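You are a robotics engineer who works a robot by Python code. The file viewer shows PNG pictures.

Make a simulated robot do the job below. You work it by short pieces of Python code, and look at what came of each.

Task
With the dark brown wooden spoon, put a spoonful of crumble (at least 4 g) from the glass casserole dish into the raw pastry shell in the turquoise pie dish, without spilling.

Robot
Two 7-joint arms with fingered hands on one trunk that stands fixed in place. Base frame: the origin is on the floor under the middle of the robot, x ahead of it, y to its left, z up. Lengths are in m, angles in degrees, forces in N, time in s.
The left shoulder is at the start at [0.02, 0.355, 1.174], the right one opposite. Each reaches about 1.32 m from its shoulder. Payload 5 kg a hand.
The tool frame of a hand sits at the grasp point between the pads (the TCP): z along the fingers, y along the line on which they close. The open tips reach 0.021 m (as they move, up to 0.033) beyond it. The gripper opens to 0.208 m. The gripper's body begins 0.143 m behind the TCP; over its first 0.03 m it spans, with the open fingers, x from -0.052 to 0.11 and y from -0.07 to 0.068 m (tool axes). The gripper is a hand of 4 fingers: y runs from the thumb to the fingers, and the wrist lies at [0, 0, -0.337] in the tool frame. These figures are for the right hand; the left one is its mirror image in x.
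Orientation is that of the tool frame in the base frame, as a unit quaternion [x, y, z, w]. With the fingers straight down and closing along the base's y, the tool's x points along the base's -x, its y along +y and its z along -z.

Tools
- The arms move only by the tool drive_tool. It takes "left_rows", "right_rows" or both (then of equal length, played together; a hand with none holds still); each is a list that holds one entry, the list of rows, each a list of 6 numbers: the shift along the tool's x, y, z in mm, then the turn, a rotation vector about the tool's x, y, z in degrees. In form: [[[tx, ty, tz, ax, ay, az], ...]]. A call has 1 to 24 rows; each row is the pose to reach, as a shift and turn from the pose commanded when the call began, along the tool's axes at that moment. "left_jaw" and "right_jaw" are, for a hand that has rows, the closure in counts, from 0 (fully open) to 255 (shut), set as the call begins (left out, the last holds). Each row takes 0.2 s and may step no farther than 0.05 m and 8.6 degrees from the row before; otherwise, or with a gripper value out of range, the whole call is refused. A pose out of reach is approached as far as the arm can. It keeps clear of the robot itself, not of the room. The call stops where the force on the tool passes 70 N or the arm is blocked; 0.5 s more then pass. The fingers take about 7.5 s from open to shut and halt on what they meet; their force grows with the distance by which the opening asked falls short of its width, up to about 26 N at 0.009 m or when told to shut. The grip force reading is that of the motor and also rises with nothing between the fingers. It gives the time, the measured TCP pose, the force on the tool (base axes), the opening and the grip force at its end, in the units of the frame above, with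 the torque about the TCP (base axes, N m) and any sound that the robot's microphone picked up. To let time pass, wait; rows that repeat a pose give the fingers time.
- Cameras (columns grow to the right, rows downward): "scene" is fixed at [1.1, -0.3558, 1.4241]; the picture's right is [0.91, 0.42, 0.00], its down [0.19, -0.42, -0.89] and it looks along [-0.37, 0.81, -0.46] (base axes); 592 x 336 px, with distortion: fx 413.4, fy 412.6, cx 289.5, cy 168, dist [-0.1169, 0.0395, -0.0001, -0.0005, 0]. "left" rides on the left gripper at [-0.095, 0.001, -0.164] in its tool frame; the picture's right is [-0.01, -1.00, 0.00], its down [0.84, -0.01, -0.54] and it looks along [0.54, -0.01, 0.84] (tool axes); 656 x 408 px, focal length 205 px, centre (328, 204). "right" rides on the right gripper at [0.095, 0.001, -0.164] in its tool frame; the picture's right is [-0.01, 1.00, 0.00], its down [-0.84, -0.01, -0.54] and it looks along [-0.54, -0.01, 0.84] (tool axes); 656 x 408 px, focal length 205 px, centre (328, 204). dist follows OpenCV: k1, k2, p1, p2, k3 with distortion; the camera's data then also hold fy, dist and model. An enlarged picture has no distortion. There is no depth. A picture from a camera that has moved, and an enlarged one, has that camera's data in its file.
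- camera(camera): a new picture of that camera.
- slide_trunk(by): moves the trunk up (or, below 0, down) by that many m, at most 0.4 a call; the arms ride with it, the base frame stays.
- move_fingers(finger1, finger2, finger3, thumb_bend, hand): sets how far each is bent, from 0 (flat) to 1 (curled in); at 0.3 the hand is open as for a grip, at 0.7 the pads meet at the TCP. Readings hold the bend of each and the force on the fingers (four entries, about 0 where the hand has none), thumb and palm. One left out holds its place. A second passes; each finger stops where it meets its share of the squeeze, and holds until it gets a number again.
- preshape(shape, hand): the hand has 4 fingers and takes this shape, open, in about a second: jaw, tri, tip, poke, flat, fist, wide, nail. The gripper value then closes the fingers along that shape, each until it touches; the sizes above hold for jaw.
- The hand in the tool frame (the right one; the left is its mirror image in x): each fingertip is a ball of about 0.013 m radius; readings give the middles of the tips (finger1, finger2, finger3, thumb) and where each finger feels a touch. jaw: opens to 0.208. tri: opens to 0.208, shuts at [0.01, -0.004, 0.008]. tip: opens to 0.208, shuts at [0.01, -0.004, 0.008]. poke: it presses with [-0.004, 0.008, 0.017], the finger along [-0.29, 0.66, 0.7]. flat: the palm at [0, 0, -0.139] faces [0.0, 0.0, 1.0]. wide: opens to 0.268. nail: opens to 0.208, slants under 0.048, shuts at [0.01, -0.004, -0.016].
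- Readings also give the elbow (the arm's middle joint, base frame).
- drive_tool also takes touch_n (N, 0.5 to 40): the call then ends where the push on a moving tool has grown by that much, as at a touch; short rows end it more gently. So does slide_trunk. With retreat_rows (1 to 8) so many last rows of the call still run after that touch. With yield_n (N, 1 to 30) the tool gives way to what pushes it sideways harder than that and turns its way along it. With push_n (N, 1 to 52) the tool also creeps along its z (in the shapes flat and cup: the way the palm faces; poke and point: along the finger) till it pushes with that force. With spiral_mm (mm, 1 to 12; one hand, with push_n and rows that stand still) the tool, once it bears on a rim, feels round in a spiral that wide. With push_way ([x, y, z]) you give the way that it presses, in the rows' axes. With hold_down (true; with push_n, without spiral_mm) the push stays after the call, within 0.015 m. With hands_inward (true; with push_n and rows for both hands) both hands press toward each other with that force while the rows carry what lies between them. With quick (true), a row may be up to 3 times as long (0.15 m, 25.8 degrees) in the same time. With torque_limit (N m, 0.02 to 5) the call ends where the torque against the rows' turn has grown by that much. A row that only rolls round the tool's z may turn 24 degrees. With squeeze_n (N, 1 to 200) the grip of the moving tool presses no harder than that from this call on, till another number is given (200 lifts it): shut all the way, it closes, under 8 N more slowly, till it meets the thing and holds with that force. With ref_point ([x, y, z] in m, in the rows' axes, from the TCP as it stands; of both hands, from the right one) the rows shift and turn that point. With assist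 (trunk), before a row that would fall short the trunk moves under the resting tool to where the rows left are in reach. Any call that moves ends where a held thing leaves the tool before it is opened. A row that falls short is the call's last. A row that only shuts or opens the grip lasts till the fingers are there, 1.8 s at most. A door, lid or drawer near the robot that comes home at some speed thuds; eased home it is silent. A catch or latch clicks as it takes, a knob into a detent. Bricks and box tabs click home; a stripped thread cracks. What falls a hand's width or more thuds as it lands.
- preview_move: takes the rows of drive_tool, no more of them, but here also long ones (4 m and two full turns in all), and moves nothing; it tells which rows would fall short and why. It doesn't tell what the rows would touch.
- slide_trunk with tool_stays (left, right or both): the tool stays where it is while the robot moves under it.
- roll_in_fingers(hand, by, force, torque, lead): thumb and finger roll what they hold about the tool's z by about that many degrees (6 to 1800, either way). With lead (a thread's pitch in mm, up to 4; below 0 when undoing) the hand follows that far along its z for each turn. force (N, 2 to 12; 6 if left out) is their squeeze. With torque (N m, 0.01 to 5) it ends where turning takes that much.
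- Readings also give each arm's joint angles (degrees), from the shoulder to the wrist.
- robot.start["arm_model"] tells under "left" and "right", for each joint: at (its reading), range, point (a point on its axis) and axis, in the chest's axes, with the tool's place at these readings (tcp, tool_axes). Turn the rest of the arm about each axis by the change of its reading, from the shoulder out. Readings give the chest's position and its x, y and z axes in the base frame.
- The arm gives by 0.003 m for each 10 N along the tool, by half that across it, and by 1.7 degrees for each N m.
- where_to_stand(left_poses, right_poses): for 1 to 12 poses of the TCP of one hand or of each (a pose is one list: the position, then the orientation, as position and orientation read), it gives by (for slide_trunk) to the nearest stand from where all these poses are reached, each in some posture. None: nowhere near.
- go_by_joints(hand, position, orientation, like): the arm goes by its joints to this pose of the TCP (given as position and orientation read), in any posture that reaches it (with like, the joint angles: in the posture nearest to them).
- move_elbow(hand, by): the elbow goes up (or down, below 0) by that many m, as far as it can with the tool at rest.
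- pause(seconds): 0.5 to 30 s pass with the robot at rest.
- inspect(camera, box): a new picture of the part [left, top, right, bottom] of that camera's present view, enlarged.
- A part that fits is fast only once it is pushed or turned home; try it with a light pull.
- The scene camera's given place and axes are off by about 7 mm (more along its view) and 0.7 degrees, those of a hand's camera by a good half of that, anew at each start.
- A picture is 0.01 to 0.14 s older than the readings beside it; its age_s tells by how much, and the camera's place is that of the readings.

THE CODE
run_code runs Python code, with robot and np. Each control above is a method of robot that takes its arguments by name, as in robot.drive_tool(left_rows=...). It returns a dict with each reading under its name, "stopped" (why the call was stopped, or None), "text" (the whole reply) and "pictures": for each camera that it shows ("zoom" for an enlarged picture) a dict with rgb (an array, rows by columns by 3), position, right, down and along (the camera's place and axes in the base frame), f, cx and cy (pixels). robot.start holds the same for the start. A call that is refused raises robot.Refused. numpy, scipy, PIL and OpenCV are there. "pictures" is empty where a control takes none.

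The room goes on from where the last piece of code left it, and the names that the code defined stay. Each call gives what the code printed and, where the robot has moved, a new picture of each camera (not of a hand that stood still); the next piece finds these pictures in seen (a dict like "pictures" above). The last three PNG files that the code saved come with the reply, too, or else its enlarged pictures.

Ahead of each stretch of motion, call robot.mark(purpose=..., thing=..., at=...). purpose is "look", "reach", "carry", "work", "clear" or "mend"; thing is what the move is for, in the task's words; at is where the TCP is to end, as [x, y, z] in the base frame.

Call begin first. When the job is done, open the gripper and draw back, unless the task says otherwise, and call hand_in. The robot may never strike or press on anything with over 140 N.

Request:
begin()

```text
The code runs in /workdir/runs/start0.
time: 0.0
left_position: [0.6265, 0.5925, 1.1159]
left_orientation: [-0.223, 0.975, 0.0, 0.0]
left_contact_force: [0.4, 0.5, 0.4]
left_torque: [0.02, -0.04, -0.02]
left_gripper_width: 0.2079
left_grip_force: 0.0
left_shape: jaw
left_bend: [0.3, 0.3, 0.3, 0.3]
left_finger forces: [0.1, 0.1, 0.0, 0.0, 0.1, 0.1]
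left_fingertips: [[-0.0288, 0.1164, 0.0081], [0.0296, 0.1172, 0.008], [0.0289, -0.1171, 0.0088], [-0.0294, -0.1171, 0.0084]]
left_joint angles: [-20.3, 132.1, 22.2, 96.5, -51.4, 82.4, -44.4]
left_elbow: [0.1736, 0.7236, 1.4897]
right_position: [0.6755, -0.0001, 1.217]
right_orientation: [-0.222, 0.975, 0.0, 0.0]
right_contact_force: [0.2, -0.2, 0.2]
right_torque: [-0.01, 0.01, 0.01]
right_gripper_width: 0.208
right_grip_force: 0.1
right_shape: jaw
right_bend: [0.3, 0.3, 0.3, 0.3]
right_finger forces: [0.1, 0.0, 0.0, 0.0, 0.0, 0.0]
right_fingertips: [[0.0289, 0.1158, 0.0083], [-0.0289, 0.1159, 0.0097], [-0.0288, -0.1157, 0.0094], [0.0293, -0.118, 0.0077]]
right_joint angles: [128.3, 8.5, -102.9, 72.1, -52.3, 96.0, 125.6]
right_elbow: [0.4254, -0.3957, 1.4824]
trunk travel left (down, up): [-0.552, 0.069]
chest position: [0.0011, -0.0, 1.1737]
chest axes: [[1.0, 0.0, -0.0015], [0.0, 1.0, 0.0], [0.0015, 0.0, 1.0]]
at 0 s; pictures: scene, right, left
```

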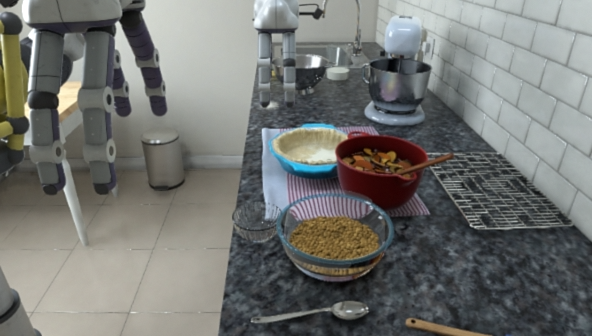

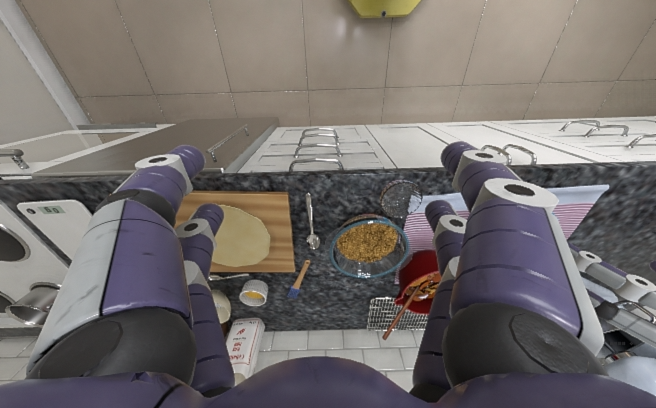

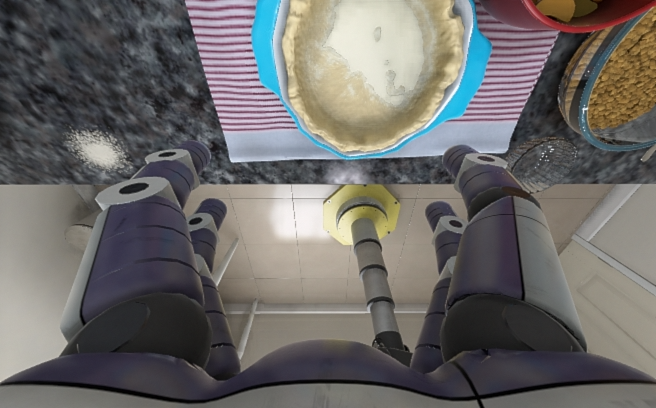

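```python
from PIL import Image
import json
print(robot.start.keys())
for k,v in robot.start['pictures'].items():
    print(k,{a:b for a,b in v.items() if a!='rgb'})
print(robot.start['arm_model'])
r=robot.inspect(camera='scene',box=[320,120,470,220])
r=robot.inspect(camera='scene',box=[220,170,420,300])
r=robot.inspect(camera='right',box=[320,180,480,350])
```

```text
dict_keys(['stopped', 'text', 'time', 'left_position', 'left_orientation', 'left_contact_force', 'left_torque', 'left_gripper_width', 'left_grip_force', 'left_shape', 'left_bend', 'left_finger forces', 'left_fingertips', 'left_joint angles', 'left_elbow', 'right_position', 'right_orientation', 'right_contact_force', 'right_torque', 'right_gripper_width', 'right_grip_force', 'right_shape', 'right_bend', 'right_finger forces', 'right_fingertips', 'right_joint angles', 'right_elbow', 'trunk travel left (down, up)', 'chest position', 'chest axes', 'pictures', 'arm_model'])
scene {'position': array([ 1.1   , -0.3558,  1.4241]), 'right': array([0.9072, 0.4206, 0.    ]), 'down': array([ 0.1936, -0.4176, -0.8877]), 'along': array([-0.3734,  0.8054, -0.4603]), 'f': 413.4, 'cx': 289.5, 'cy': 168.0, 'fy': 412.6, 'dist': array([-1.169e-01,  3.950e-02, -1.000e-04, -5.000e-04,  0.000e+00]), 'model': 'radial', 'age_s': 0.058}
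right {'position': array([ 0.5903, -0.0397,  1.3819]), 'right': array([-0.4202,  0.9074,  0.0015]), 'down': array([0.7641, 0.353 , 0.5401]), 'along': array([ 0.4895,  0.228 , -0.8416]), 'f': 205.1, 'cx': 328.0, 'cy': 204.0, 'age_s': 0.049}
left {'position': array([0.7111, 0.6357, 1.2799]), 'right': array([ 0.4485, -0.8937, -0.0011]), 'down': array([-0.7538, -0.3791,  0.5368]), 'along': array([-0.4802, -0.2399, -0.8437]), 'f': 205.1, 'cx': 328.0, 'cy': 204.0, 'age_s': 0.03}
{'left': {'at': [-20.29, 132.14, 22.17, 96.55, -51.45, 82.42, -44.38], 'range': [[-66.0, 170.0], [-23.0, 147.0], [-147.0, 147.0], [2.0, 144.0], [-164.0, 164.0], [-115.0, 115.0], [-172.0, 172.0]], 'point': [[0.02, 0.2686, 0.0], [0.02, 0.3553, 0.0], [0.0556, 0.4687, 0.0962], [0.1745, 0.7238, 0.3185], [0.3276, 0.6995, 0.3219], [0.626, 0.592, 0.2803], [0.6261, 0.592, 0.2253]], 'axis': [[0.0, -1.0, 0.0], [0.9379, 0.0, -0.3468], [-0.2327, -0.7415, -0.6293], [0.1158, 0.6214, -0.7749], [-0.9328, 0.3361, 0.1301], [0.3391, 0.9408, 0.0008], [-0.0019, -0.0001, 1.0]], 'slides': [False, False, False, False, False, False, False], 'tcp': [0.6266, 0.592, -0.0568], 'tool_axes': [[-0.9003, -0.4352, -0.0018], [-0.4352, 0.9003, -0.0007], [0.0019, 0.0001, -1.0]]}, 'right': {'at': [128.3, 8.48, -102.93, 72.14, -52.26, 96.0, 125.58], 'range': [[-66.0, 170.0], [-23.0, 147.0], [-147.0, 147.0], [2.0, 144.0], [-164.0, 164.0], [-115.0, 115.0], [-172.0, 172.0]], 'point': [[0.02, -0.2686, 0.0], [0.02, -0.3553, 0.0], [0.1387, -0.3779, 0.0937], [0.4249, -0.3947, 0.3092], [0.5214, -0.2796, 0.3477], [0.6741, -0.0006, 0.3815], [0.6743, -0.0005, 0.3265]], 'axis': [[0.0, -1.0, 0.0], [0.6197, 0.0, -0.7848], [0.7762, -0.1475, 0.613], [-0.5781, 0.2213, 0.7854], [0.4775, 0.8723, 0.1057], [-0.8771, 0.4803, -0.0016], [0.002, 0.0003, -1.0]], 'slides':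 [False, False, False, False, False, False, False], 'tcp': [0.6748, -0.0005, 0.0444], 'tool_axes': [[-0.901, -0.4339, -0.002], [-0.4339, 0.901, -0.0006], [0.002, 0.0003, -1.0]]}}
at 0 s; pictures: 002_zoom.png, 003_zoom.png, 004_zoom.png
```

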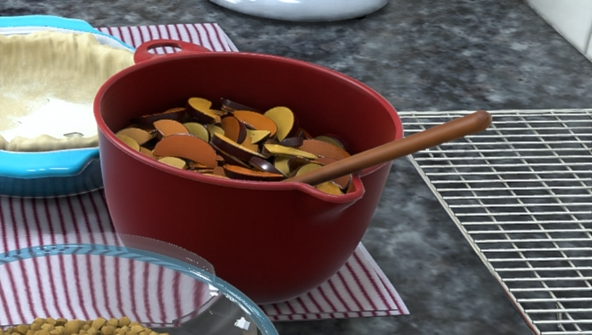

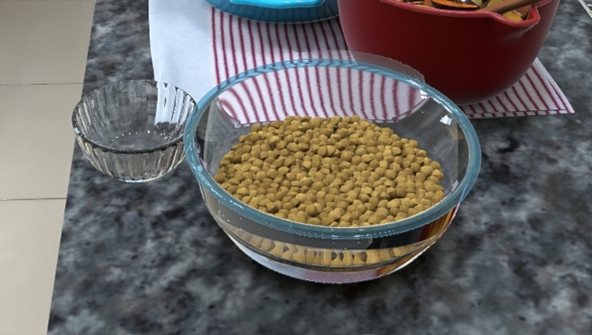

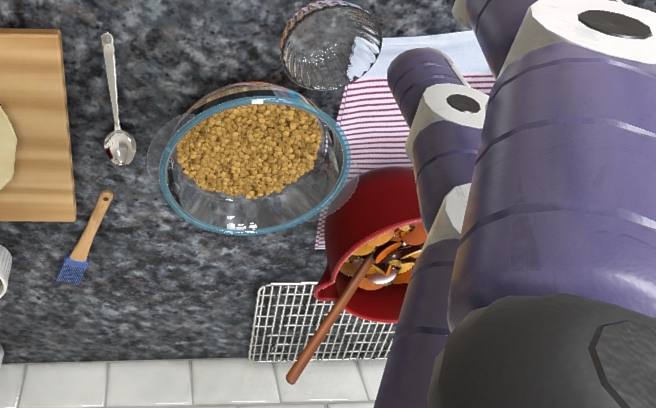

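```python
r=robot.inspect(camera='scene',box=[240,0,460,130])
r=robot.inspect(camera='right',box=[170,170,350,400])
r=robot.inspect(camera='scene',box=[340,140,400,180])
```

```text
at 0 s; pictures: 005_zoom.png, 006_zoom.png, 007_zoom.png
```

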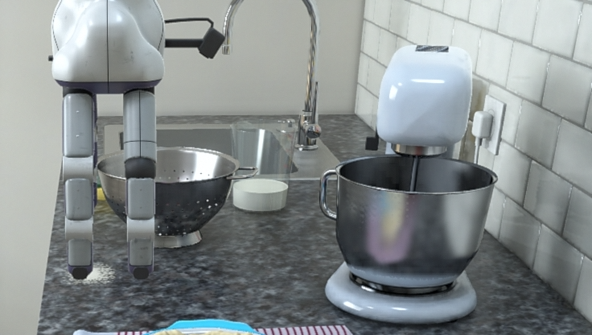

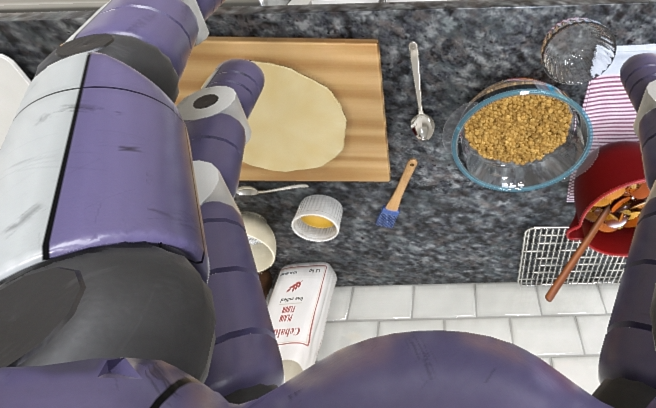

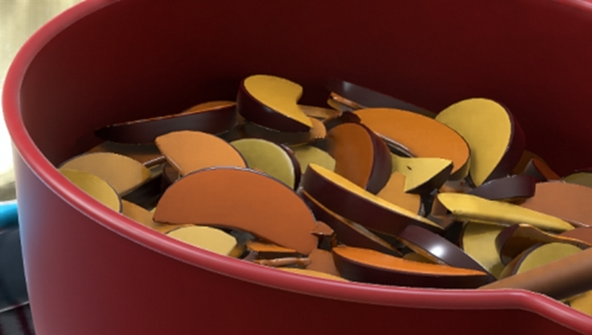

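```python
r=robot.inspect(camera='left',box=[440,0,656,140])
r=robot.inspect(camera='scene',box=[250,105,390,195])
r=robot.inspect(camera='right',box=[375,250,455,345])
```

```text
at 0 s; pictures: 008_zoom.png, 009_zoom.png, 010_zoom.png
```

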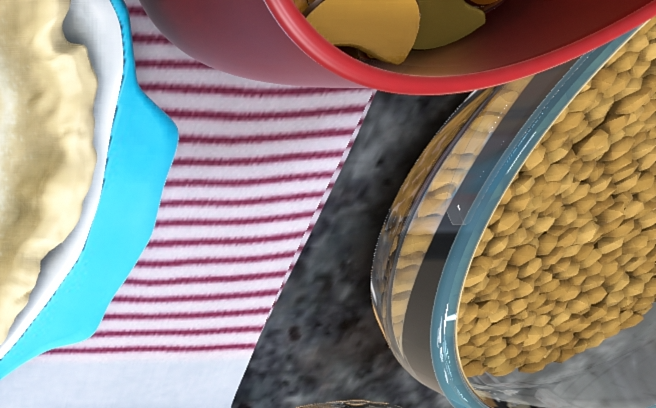

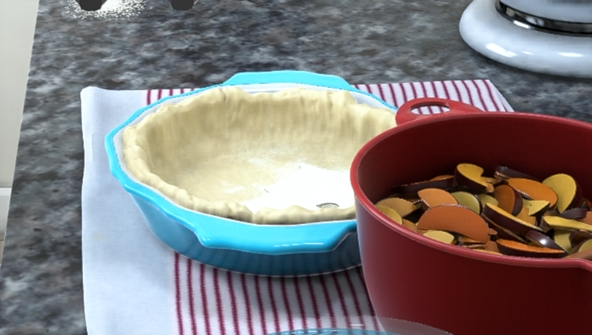

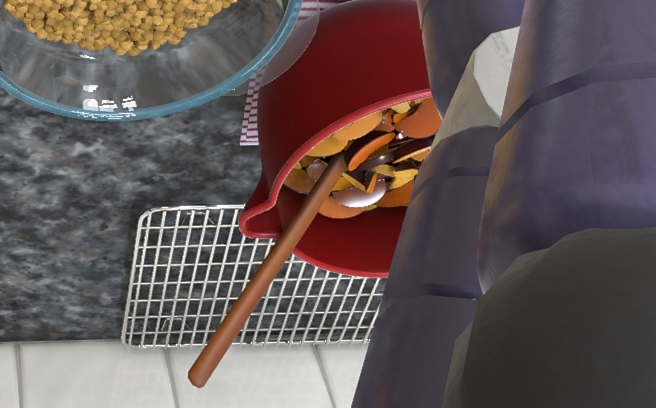

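```python
import cv2
from scipy.spatial.transform import Rotation as R
def ray(p,u,v):
    if 'dist' in p and p.get('dist') is not None and np.any(p['dist']):
        K=np.array([[p['f'],0,p['cx']],[0,p.get('fy',p['f']),p['cy']],[0,0,1]])
        x,y=cv2.undistortPoints(np.array([[[u,v]]],float),K,np.array(p['dist']))[0,0]
    else:
        x=(u-p['cx'])/p['f']; y=(v-p['cy'])/p.get('fy',p['f'])
    d=x*np.array(p['right'])+y*np.array(p['down'])+np.array(p['along'])
    return np.array(p['position']),d/np.linalg.norm(d)
def proj(p,X):
    d=np.array(X)-np.array(p['position'])
    x=d@np.array(p['right']);y=d@np.array(p['down']);z=d@np.array(p['along'])
    x=x/z;y=y/z
    if 'dist' in p and p.get('dist') is not None and np.any(p['dist']):
        k1,k2,p1,p2,k3=p['dist'];r2=x*x+y*y;c=1+k1*r2+k2*r2*r2+k3*r2**3
        x,y=x*c+2*p1*x*y+p2*(r2+2*x*x),y*c+p1*(r2+2*y*y)+2*p2*x*y
    return np.stack([p['f']*x+p['cx'],p.get('fy',p['f'])*y+p['cy']],-1)
def tri(rs):
    A=np.zeros((3,3));b=np.zeros(3)
    for o,d in rs:
        M=np.eye(3)-np.outer(d,d);A+=M;b+=M@o
    X=np.linalg.solve(A,b)
    return X,[float(np.linalg.norm(np.cross(X-o,d))) for o,d in rs]
def onz(r,z):
    o,d=r;return o+d*(z-o[2])/d[2]
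def zoom(cam,box,name=None):
    r=robot.inspect(camera=cam,box=box);p=r['pictures']['zoom']
    if name: Image.fromarray(p['rgb']).save(name)
    return p
zs=zoom('scene',[380,135,470,186],'zs.png')
zr=zoom('right',[375,250,455,345],'zr.png')
for p in (zs,zr): print({a:b for a,b in p.items() if a!='rgb'},p['rgb'].shape)
```

```text
{'position': array([ 1.1   , -0.3558,  1.4241]), 'right': array([0.9072, 0.4206, 0.    ]), 'down': array([ 0.1936, -0.4176, -0.8877]), 'along': array([-0.3734,  0.8054, -0.4603]), 'f': 2609.6, 'cx': -574.7, 'cy': 215.8, 'age_s': 0.058} (335, 592, 3)
{'position': array([ 0.5903, -0.0397,  1.3819]), 'right': array([-0.4202,  0.9074,  0.0015]), 'down': array([0.7641, 0.353 , 0.5401]), 'along': array([ 0.4895,  0.228 , -0.8416]), 'f': 880.9, 'cx': -45.6, 'cy': -197.6, 'age_s': 0.049} (408, 656, 3)
at 0 s; pictures: zs.png, zr.png
```

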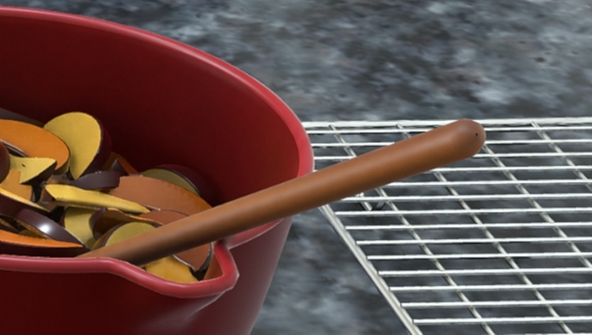

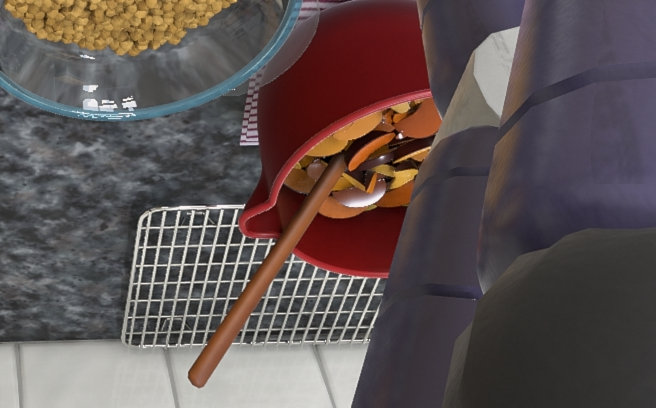

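```python
S0=robot.start['pictures']['scene'];R0=robot.start['pictures']['right'];L0=robot.start['pictures']['left']
print('end',tri([ray(zs,468,137),ray(zr,199,377)]))
print('spout',tri([ray(zs,230,286),ray(zr,244,232)]))
def plane(p,a,b):
    o,d1=ray(p,*a);_,d2=ray(p,*b);n=np.cross(d1,d2);return o,n/np.linalg.norm(n)
o1,n1=plane(zs,(468,137),(130,251));o2,n2=plane(zr,(199,377),(337,165))
u=np.cross(n1,n2);u/=np.linalg.norm(u);u*=np.sign(u[2]);print('dir',u,np.degrees(np.arcsin(u[2])),np.degrees(np.arctan2(u[1],u[0])),'planes angle',np.degrees(np.arccos(abs(n1@n2))))
o,d=ray(zr,337,165);t=((o1-o)@n1)/(d@n1);print('enter fruit',o+t*d)
# metal spoon, brush
print('metal spoon end',tri([ray(S0,252,320),ray(R0,308.5,193)]))
print('brush end',tri([ray(S0,408,322),ray(R0,308,261)]))
for n,p in (('s0',S0),('r0',R0),('l0',L0)):
    Image.fromarray(p['rgb']).resize((p['rgb'].shape[1]*2,p['rgb'].shape[0]*2),Image.LANCZOS).save(n+'.png')
```

```text
end (array([1.08738631, 0.36598004, 1.10481006]), [0.001843281676414166, 0.0018432816764138325])
spout (array([1.02863887, 0.38369524, 1.03427102]), [0.0020683715830150753, 0.0020683715830151815])
dir [ 0.68160534 -0.40364421  0.61031592] 37.612349208296436 -30.633863366922508 planes angle 28.693866834070572
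enter fruit [0.96979604 0.42887938 1.00416693]
metal spoon end (array([0.85337458, 0.02921485, 0.91803915]), [0.0041302637882744886, 0.004130263788274498])
brush end (array([1.07930212, 0.11785164, 0.92858496]), [0.002026884030668854, 0.0020268840306689015])
at 0 s; pictures: s0.png, r0.png, l0.png
```

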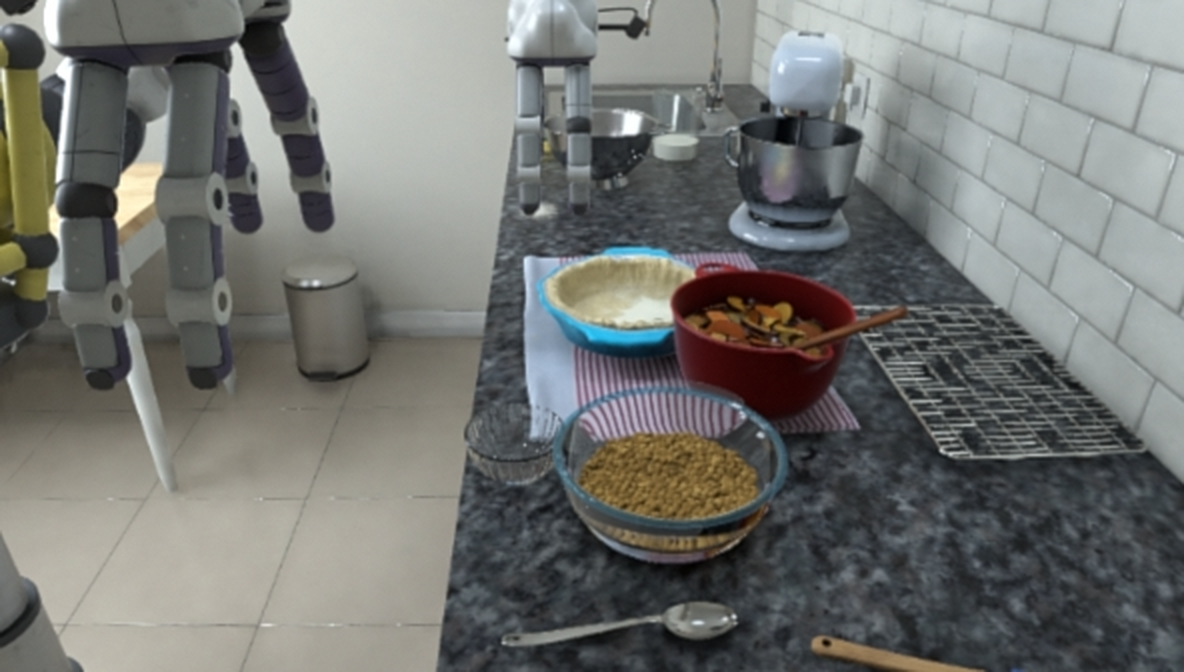

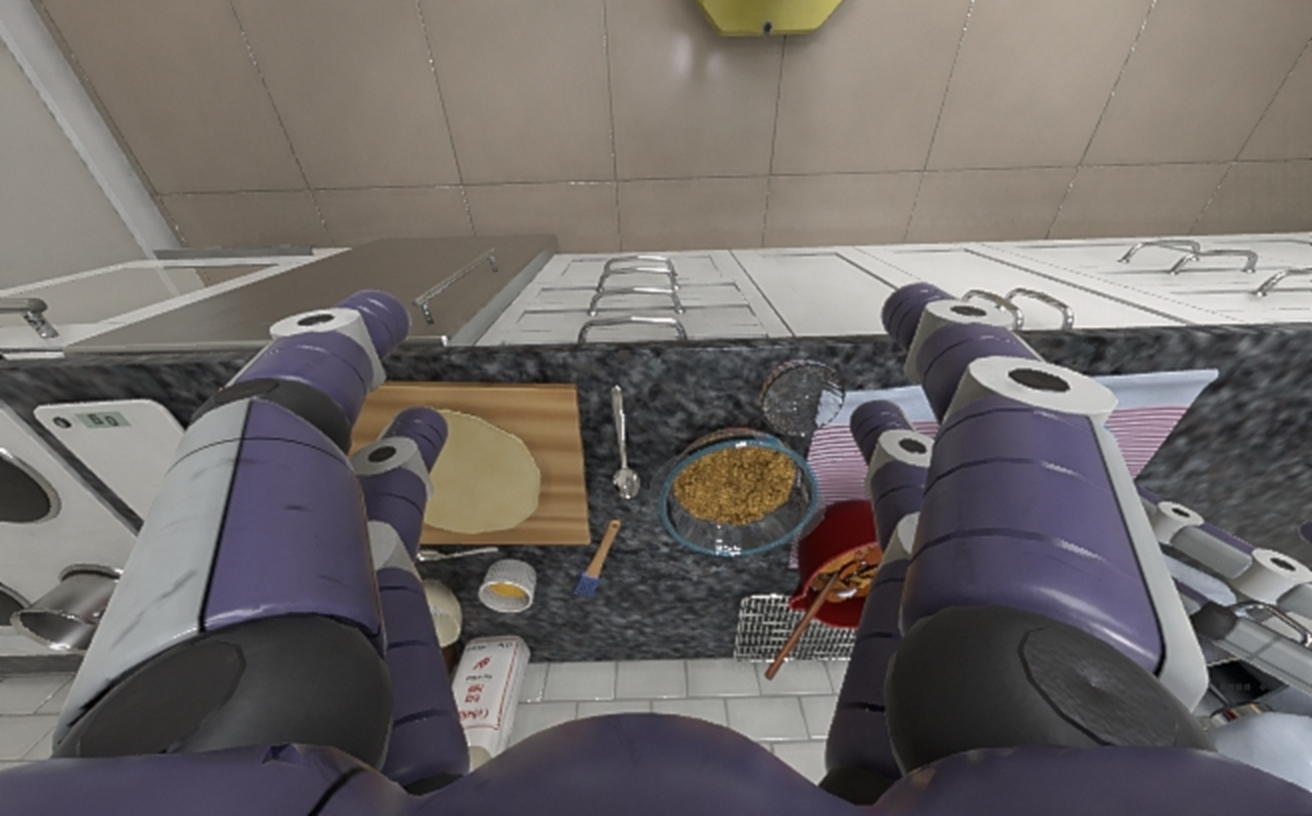

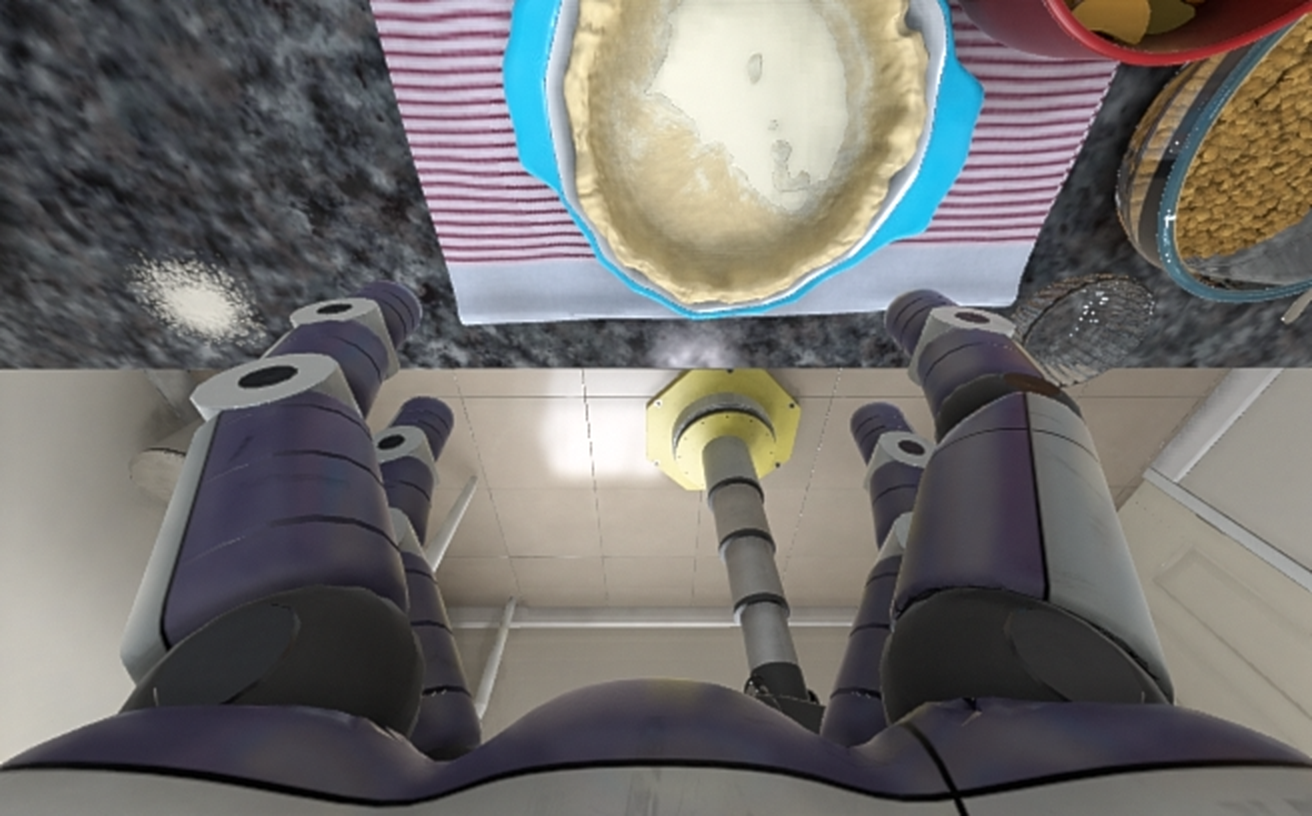

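```python
h=lambda p,u,v:ray(p,u/2-0.25,v/2-0.25)
print('towel far front',tri([h(S0,525,257),h(L0,463,324),h(R0,1217,369)]))
print('towel near back',tri([h(S0,859,429),h(R0,790,567)]))
zg=zoom('scene',[265,180,405,290],'zg.png')
zgr=zoom('right',[320,205,420,285],'zgr.png')
zb=zoom('scene',[325,120,465,215],'zb.png')
```

```text
towel far front (array([0.50339928, 0.73116955, 0.91555867]), [0.011185336049584799, 0.004646251332783539, 0.011284569146233997])
towel near back (array([1.06367326, 0.44303894, 0.92340231]), [0.003261003129635757, 0.0032610031296356613])
at 0 s; pictures: zg.png, zgr.png, zb.png
```

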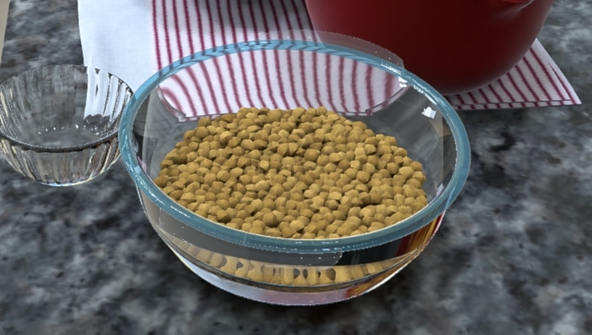

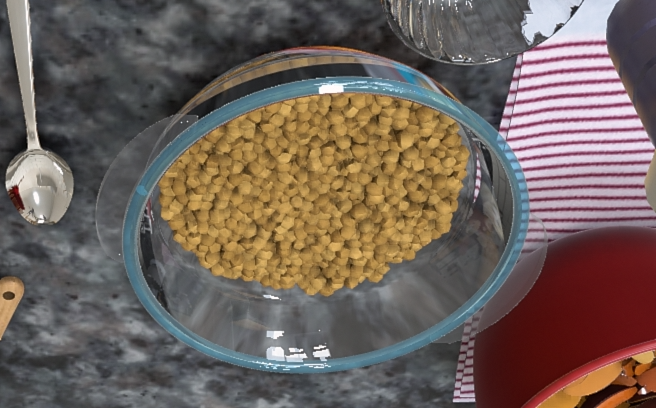

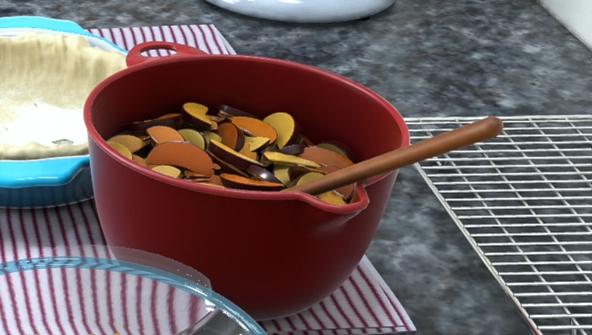

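```python
from scipy.optimize import least_squares
def fitc(rs,x0,fixz=None):
    def f(x):
        z=x[2] if fixz is None else fixz
        return [np.linalg.norm(onz(r,z)[:2]-x[:2])-x[3] for r in rs]
    s=least_squares(f,x0);return s.x.round(4),np.round(s.fun*1000,1)
g=[ray(zg,*q) for q in [(125,140),(150,85),(200,57),(280,44),(360,55),(430,92),(463,150),(440,205),(380,237),(300,246),(220,232),(150,190)]]
gr=[ray(zgr,*q) for q in [(130,245),(150,175),(220,117),(330,85),(420,95),(490,135),(521,205),(490,290),(420,340),(300,367),(200,345),(145,295)]]
print('glass rim',fitc(g+gr,[.9,.25,1,.11]))
c=[ray(zg,*q) for q in [(155,182),(175,145),(205,120),(260,110),(320,111),(370,128),(410,160),(426,195)]]
cr=[ray(zgr,*q) for q in [(160,205),(180,245),(230,277),(320,293),(380,275),(440,232),(468,170),(460,128)]]
print('crumble',fitc(c+cr,[.9,.25,.96,.09]))
b=[ray(zb,*q) for q in [(87,112),(110,80),(160,61),(230,56),(300,66),(370,93),(405,130),(130,165),(200,187),(270,195)]]
br=[ray(zr,*q) for q in [(275,190),(300,152),(350,115),(420,93),(330,267),(380,274)]]
bl=[h(L0,*q) for q in [(1052,5),(1090,40),(1150,58),(1220,50),(1290,15)]]
print('red',fitc(b+br,[.93,.45,1.03,.11]),fitc(b+br+bl,[.93,.45,1.03,.11]))
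p=[h(S0,*q) for q in [(545,290),(560,270),(600,258),(650,257),(690,268),(565,312),(610,324),(660,325)]]
pl=[h(L0,*q) for q in [(580,30),(570,110),(585,195),(640,265),(720,300),(800,275),(870,210),(920,120),(910,30)]]
print('pie',fitc(p+pl,[.7,.6,.97,.11]))
# wall and edge
for q in [(750,85),(1184,492),(1000,305)]: print('wall',onz(h(S0,*q),.917))
for q in [(540,660),(730,658)]: print('wallR',onz(h(R0,*q),.917))
for q in [(440,670),(500,215)]: print('edge',onz(h(S0,*q),.917))
print('mixer',onz(h(S0,790,232),.917))
```

```text
glass rim (array([0.9134, 0.2344, 0.9891, 0.1028]), array([-4.1, -2.4,  0. ,  3.7,  5.7,  3.8,  1.3,  0.6, -0.1, -1.2, -2. ,
       -3.7,  1. ,  3.4,  3. ,  3.4,  2.2,  0.6, -2.5, -3.7, -5.3, -3.2,
       -0.7,  0.1]))
crumble (array([0.914 , 0.2358, 0.9494, 0.0843]), array([-2.4, -2.8,  2.5,  0.5,  4.2,  3.9,  2.2,  1.5,  3.5,  0.9, -3.7,
       -2.4, -4.8, -4. , -0.7,  1.8]))
red (array([0.9362, 0.4716, 1.0338, 0.1032]), array([-6.7, -4.4,  0.5,  4. ,  3.5,  1.8, -0.1, -4.3, -4.9, -3.7,  5. ,
        5.9,  7.4,  3.9, -2.1, -6. ])) (array([0.9392, 0.482 , 1.0289, 0.1044]), array([-1.8,  0.4,  4.2,  5.7,  2.9, -1.4, -4.9, -1.9, -4.8, -5.6,  9. ,
        9.5, 10.2,  5.4,  0.3, -5. , -1.1, -3. , -4.6, -5.2, -8.6]))
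pie (array([0.7389, 0.5927, 0.9725, 0.1091]), array([ 8.4,  7.6,  5.8,  6.7,  1.2,  7.3,  4.3,  5. , -2.6, -4.5, -5. ,
       -9. , -5.7, -8.5, -6.7,  1.6, -5.7]))
wall [0.4349316  2.44120294 0.917     ]
wall [1.39491798 0.47752438 0.917     ]
wall [1.21287524 0.88676238 0.917     ]
wallR [1.57065662 0.13021515 0.917     ]
wallR [1.38712892 0.50903502 0.917     ]
edge [ 0.82421592 -0.01221566  0.917     ]
edge [0.34580875 0.91759036 0.917     ]
mixer [0.85887159 1.05806032 0.917     ]
at 0 s; pictures: none, as the robot has not moved
```

```python
z1=zoom('scene',[415,145,465,175],'z1.png')
z2=zoom('right',[372,305,412,342],'z2.png')
z3=zoom('right',[392,278,432,315],'z3.png')
for p in (z1,z2,z3): print(p['f'],p['cx'],p['cy'])
```

```text
4493.2 -1368.5 256.2
2261.9 -377.7 -1113.7
2261.9 -598.3 -816.0
at 0 s; pictures: z1.png, z2.png, z3.png
```

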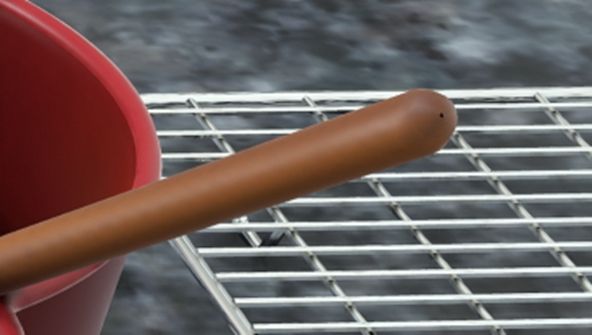

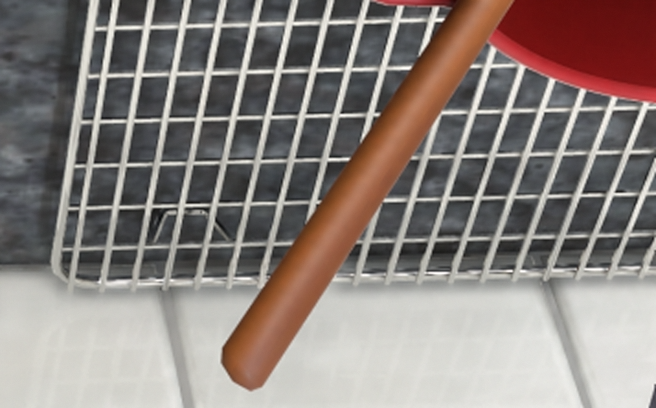

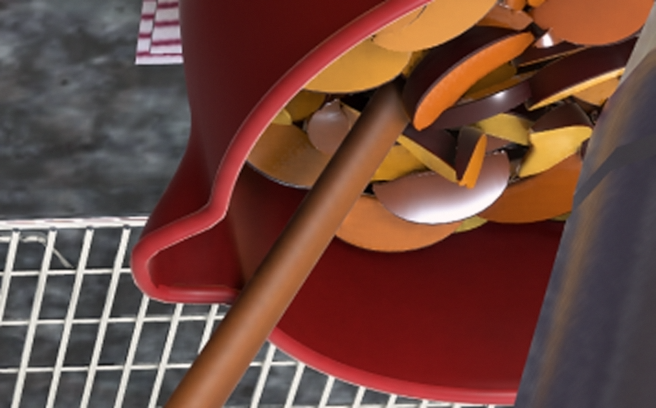

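```python
E=np.array([1.0874,0.366,1.1048])
def off(p,q):
    o,d=ray(p,*q);n=np.cross(d,u);n/=np.linalg.norm(n);return (o-E)@n
print('scene w',off(z1,(380,100))-off(z1,(400,165)),off(z1,(160,180))-off(z1,(180,237)))
print('right w',off(z2,(243,316))-off(z2,(290,346)),off(z2,(400,85))-off(z2,(443,110)), off(z3,(310,190))-off(z3,(350,215)))
AM=robot.start['arm_model']
CH=np.array(robot.start['chest position']);CA=np.array(robot.start['chest axes']).T
def fk(side,q,full=False):
    m=AM[side];T=np.eye(4);pts=[]
    for i in range(7):
        p=np.array(m['point'][i]);a=np.array(m['axis'][i]);a/=np.linalg.norm(a)
        pts.append(CH+CA@(T[:3,:3]@p+T[:3,3]))
        Rm=R.from_rotvec(a*np.radians(q[i]-m['at'][i])).as_matrix()
        A=np.eye(4);A[:3,:3]=Rm;A[:3,3]=p-Rm@p;T=T@A
    P=CH+CA@(T[:3,:3]@np.array(m['tcp'])+T[:3,3]);M=CA@T[:3,:3]@np.array(m['tool_axes']).T
    return (P,M,pts) if full else (P,M)
def ik(side,P,M,q0):
    rg=np.array(AM[side]['range'])
    def f(q):
        p,m=fk(side,q);return np.r_[(p-P)*1000,np.degrees(R.from_matrix(M.T@m).as_rotvec())*3,(q-q0)*0.01]
    s=least_squares(f,np.clip(q0,rg[:,0]+2.1,rg[:,1]-2.1),bounds=(rg[:,0]+2,rg[:,1]-2))
    return s.x,np.linalg.norm(s.fun[:3]),np.linalg.norm(s.fun[3:6])/3
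def frame(head,pitch,phi,side='left'):
    # spoon heading (handle->head), pitch down, phi: roll of tool z toward the right of the heading
    a,p,f=np.radians([head,pitch,phi])
    hv=np.array([np.cos(a),np.sin(a),0]);x=hv*np.cos(p)+np.array([0,0,-np.sin(p)])
    z0=-hv*np.sin(p)+np.array([0,0,-np.cos(p)]);s=np.array([np.sin(a),-np.cos(a),0])
    z=z0*np.cos(f)+s*np.sin(f)
    if side=='right':x=-x
    return np.stack([x,np.cross(z,x),z],1)
print(fk('left',AM['left']['at']))
np.set_printoptions(precision=4,suppress=True,linewidth=160)
G=E-0.045*u
for phi in (0,20,35,50):
  q=np.array(AM['left']['at'])
  print('phi',phi)
  def go(n,P,M):
    global q
    q,e1,e2=ik('left',P,M,q);pts=fk('left',q,True)[2];print('  ',n,P,q.round(0),round(e1,1),round(e2,1),'elb',pts[3].round(2),'wr',pts[5].round(2))
  go('grasp',G,frame(149.4,37.6,phi))
  go('pull',G+0.08*u+[0,0,.05],frame(149.4,45,phi))
  for hd in (115,90):
    for n,pit,H in (('in',50,[.913,.21,.95]),('end',25,[.913,.26,.94]),('up',5,[.913,.25,1.03]),('pie',5,[.74,.595,1.0]),('dump',55,[.74,.595,.98])):
        M=frame(hd,pit,phi);go(n+str(hd),np.array(H)-0.21*M[:,0],M)
```

```text
scene w -0.01111669982369512 -0.010438057567405783
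right w 0.012174656208398188 0.011196349523532417 0.010916822315227732
(array([0.6276148, 0.592    , 1.1159601]), array([[-9.00302700e-01, -4.35201050e-01,  4.00000000e-04],
       [-4.35200000e-01,  9.00300000e-01,  1.00000000e-04],
       [-4.49550000e-04, -4.72000000e-05, -1.00000285e+00]]))
phi 0
   grasp [1.0567 0.3842 1.0773] [ -64.  145.   59.   62.  -56.   50. -103.] 1.5 0.8 elb [0.42 0.62 1.35] wr [0.87 0.49 1.34]
   pull [1.1113 0.3519 1.1762] [ -64.  145.   66.   61.  -60.   43. -102.] 12.8 5.9 elb [0.42 0.62 1.35] wr [0.87 0.48 1.39]
   in115 [0.97   0.0877 1.1109] [ -64.  145.   63.   82.  -39.   29. -129.] 25.7 9.2 elb [0.42 0.62 1.35] wr [0.8  0.34 1.3 ]
   end115 [0.9934 0.0875 1.0287] [ -64.  145.   61.   87.  -61.   30. -112.] 69.9 24.8 elb [0.42 0.62 1.35] wr [0.78 0.32 1.27]
   up115 [1.0014 0.0604 1.0483] [ -64.  145.   65.   89.  -72.   37. -105.] 99.4 40.4 elb [0.42 0.62 1.35] wr [0.76 0.3  1.3 ]
   pie115 [0.8284 0.4054 1.0183] [ -59.  142.   59.   76.  -61.   82. -125.] 0.0 0.0 elb [0.39 0.64 1.37] wr [0.82 0.43 1.35]
   dump115 [0.7909 0.4858 1.152 ] [ -62.  111.   72.   85.  -37.   65. -147.] 0.0 0.0 elb [0.22 0.82 1.26] wr [0.67 0.74 1.35]
   in90 [0.913  0.075  1.1109] [ -64.  145.   62.   80.  -21.   43. -159.] 29.5 14.1 elb [0.42 0.62 1.35] wr [0.81 0.36 1.3 ]
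   end90 [0.913  0.0697 1.0287] [ -64.  145.   63.   88.  -52.   40. -138.] 52.4 23.2 elb [0.42 0.62 1.35] wr [0.77 0.31 1.28]
   up90 [0.913  0.0408 1.0483] [ -64.  145.   69.   93.  -70.   44. -126.] 75.7 35.6 elb [0.42 0.62 1.35] wr [0.73 0.27 1.31]
   pie90 [0.74   0.3858 1.0183] [ -56.  136.   60.   90.  -62.   82. -141.] 0.0 0.0 elb [0.35 0.69 1.38] wr [0.74 0.42 1.35]
   dump90 [0.74   0.4745 1.152 ] [ -64.  119.   70.   72.  -25.   87. -169.] 0.0 0.0 elb [0.27 0.79 1.28] wr [0.74 0.75 1.35]
phi 20
   grasp [1.0567 0.3842 1.0773] [-64. 145.  63.  75. -95.  52. -69.] 0.8 0.4 elb [0.42 0.62 1.35] wr [0.83 0.39 1.33]
   pull [1.1113 0.3519 1.1762] [-64. 145.  69.  72. -98.  45. -69.] 12.3 5.6 elb [0.42 0.62 1.35] wr [0.83 0.39 1.38]
   in115 [0.97   0.0877 1.1109] [-64. 145.  66.  91. -87.  26. -83.] 14.4 4.2 elb [0.42 0.62 1.35] wr [0.75 0.28 1.3 ]
   end115 [0.9934 0.0875 1.0287] [-64. 145.  62.  93. -91.  29. -89.] 63.3 20.4 elb [0.42 0.62 1.35] wr [0.74 0.29 1.26]
   up115 [1.0014 0.0604 1.0483] [-64. 145.  66.  94. -94.  36. -94.] 93.8 36.2 elb [0.42 0.62 1.35] wr [0.73 0.27 1.29]
   pie115 [0.8284 0.4054 1.0183] [ -53.  137.   56.   96.  -83.   70. -106.] 0.0 0.0 elb [0.35 0.68 1.39] wr [0.71 0.38 1.33]
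   dump115 [0.7909 0.4858 1.152 ] [ -53.  103.   66.  105.  -62.   45. -124.] 0.0 0.0 elb [0.15 0.85 1.25] wr [0.58 0.67 1.33]
   in90 [0.913  0.075  1.1109] [ -64.  145.   65.   85.  -39.   34. -143.] 5.1 2.0 elb [0.42 0.62 1.35] wr [0.78 0.32 1.31]
   end90 [0.913  0.0697 1.0287] [ -64.  145.   64.   94.  -74.   34. -120.] 35.1 13.4 elb [0.42 0.62 1.35] wr [0.73 0.27 1.27]
   up90 [0.913  0.0408 1.0483] [ -64.  145.   69.   98.  -89.   41. -115.] 62.3 26.8 elb [0.42 0.62 1.35] wr [0.7  0.24 1.3 ]
   pie90 [0.74   0.3858 1.0183] [ -53.  126.   61.  109.  -82.   69. -127.] 0.0 0.0 elb [0.29 0.75 1.36] wr [0.62 0.41 1.33]
   dump90 [0.74   0.4745 1.152 ] [ -62.  105.   74.   93.  -37.   63. -159.] 0.0 0.0 elb [0.17 0.84 1.24] wr [0.62 0.73 1.33]
phi 35
   grasp [1.0567 0.3842 1.0773] [ -64.  145.   62.   84. -117.   57.  -50.] 9.6 5.1 elb [0.42 0.62 1.35] wr [0.79 0.33 1.29]
   pull [1.1113 0.3519 1.1762] [ -64.  145.   68.   79. -119.   50.  -50.] 20.7 10.0 elb [0.42 0.62 1.35] wr [0.8  0.35 1.35]
   in115 [0.97   0.0877 1.1109] [ -64.  145.   66.   99. -123.   32.  -49.] 19.6 6.4 elb [0.42 0.62 1.35] wr [0.7  0.25 1.27]
   end115 [0.9934 0.0875 1.0287] [ -64.  145.   61.   98. -114.   31.  -71.] 63.8 20.7 elb [0.42 0.62 1.35] wr [0.71 0.27 1.24]
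   up115 [1.0014 0.0604 1.0483] [ -64.  145.   65.   98. -110.   37.  -85.] 92.1 34.9 elb [0.42 0.62 1.35] wr [0.71 0.25 1.27]
   pie115 [0.8284 0.4054 1.0183] [ -51.  136.   53.  109. -103.   67.  -89.] 0.0 0.0 elb [0.34 0.69 1.4 ] wr [0.64 0.35 1.29]
   dump115 [0.7909 0.4858 1.152 ] [-47. 100.  60. 117. -95.  37. -93.] 0.0 0.0 elb [0.12 0.85 1.24] wr [0.52 0.61 1.31]
   in90 [0.913  0.075  1.1109] [ -64.  143.   67.   96.  -82.   24. -102.] 0.0 0.0 elb [0.41 0.64 1.35] wr [0.72 0.29 1.29]
   end90 [0.913  0.0697 1.0287] [ -64.  145.   64.  100. -100.   32.  -97.] 26.5 9.1 elb [0.42 0.62 1.35] wr [0.69 0.25 1.25]
   up90 [0.913  0.0408 1.0483] [ -64.  145.   68.  103. -106.   39. -103.] 54.8 22.2 elb [0.42 0.62 1.35] wr [0.67 0.23 1.28]
   pie90 [0.74   0.3858 1.0183] [ -52.  120.   60.  122. -102.   62. -113.] 0.0 0.0 elb [0.26 0.78 1.33] wr [0.55 0.41 1.29]
   dump90 [0.74   0.4745 1.152 ] [ -56.   97.   69.  107.  -51.   46. -148.] 0.0 0.0 elb [0.11 0.86 1.22] wr [0.55 0.7  1.31]
phi 50
   grasp [1.0567 0.3842 1.0773] [ -64.  145.   60.   90. -131.   61.  -38.] 22.5 12.5 elb [0.42 0.62 1.35] wr [0.76 0.31 1.25]
   pull [1.1113 0.3519 1.1762] [ -64.  145.   66.   85. -133.   55.  -39.] 33.2 17.1 elb [0.42 0.62 1.35] wr [0.78 0.32 1.32]
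   in115 [0.97   0.0877 1.1109] [ -64.  145.   65.  105. -143.   40.  -33.] 32.8 12.7 elb [0.42 0.62 1.35] wr [0.66 0.23 1.25]
   end115 [0.9934 0.0875 1.0287] [ -64.  145.   60.  102. -133.   35.  -57.] 68.7 24.0 elb [0.42 0.62 1.35] wr [0.69 0.25 1.22]
   up115 [1.0014 0.0604 1.0483] [ -64.  145.   64.  102. -127.   38.  -76.] 92.7 35.4 elb [0.42 0.62 1.35] wr [0.68 0.24 1.25]
   pie115 [0.8284 0.4054 1.0183] [ -52.  136.   51.  118. -124.   71.  -72.] 0.0 0.0 elb [0.34 0.69 1.39] wr [0.59 0.31 1.23]
   dump115 [0.7909 0.4858 1.152 ] [ -48.  101.   58.  127. -132.   43.  -58.] 0.0 0.0 elb [0.13 0.85 1.24] wr [0.48 0.54 1.28]
   in90 [0.913  0.075  1.1109] [ -64.  143.   65.  106. -136.   30.  -49.] 0.0 0.0 elb [0.41 0.63 1.35] wr [0.65 0.24 1.25]
   end90 [0.913  0.0697 1.0287] [ -64.  145.   62.  107. -130.   34.  -70.] 26.0 8.9 elb [0.42 0.62 1.35] wr [0.65 0.23 1.22]
   up90 [0.913  0.0408 1.0483] [ -64.  145.   65.  108. -126.   39.  -89.] 50.9 20.0 elb [0.42 0.62 1.35] wr [0.64 0.22 1.25]
   pie90 [0.74   0.3858 1.0183] [ -54.  116.   57.  132. -128.   60.  -97.] 0.0 0.0 elb [0.23 0.8  1.31] wr [0.48 0.4  1.23]
   dump90 [0.74   0.4745 1.152 ] [ -50.   92.   62.  120.  -78.   32. -123.] 0.0 0.0 elb [0.07 0.86 1.19] wr [0.48 0.65 1.28]
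at 0 s; pictures: none, as the robot has not moved
```

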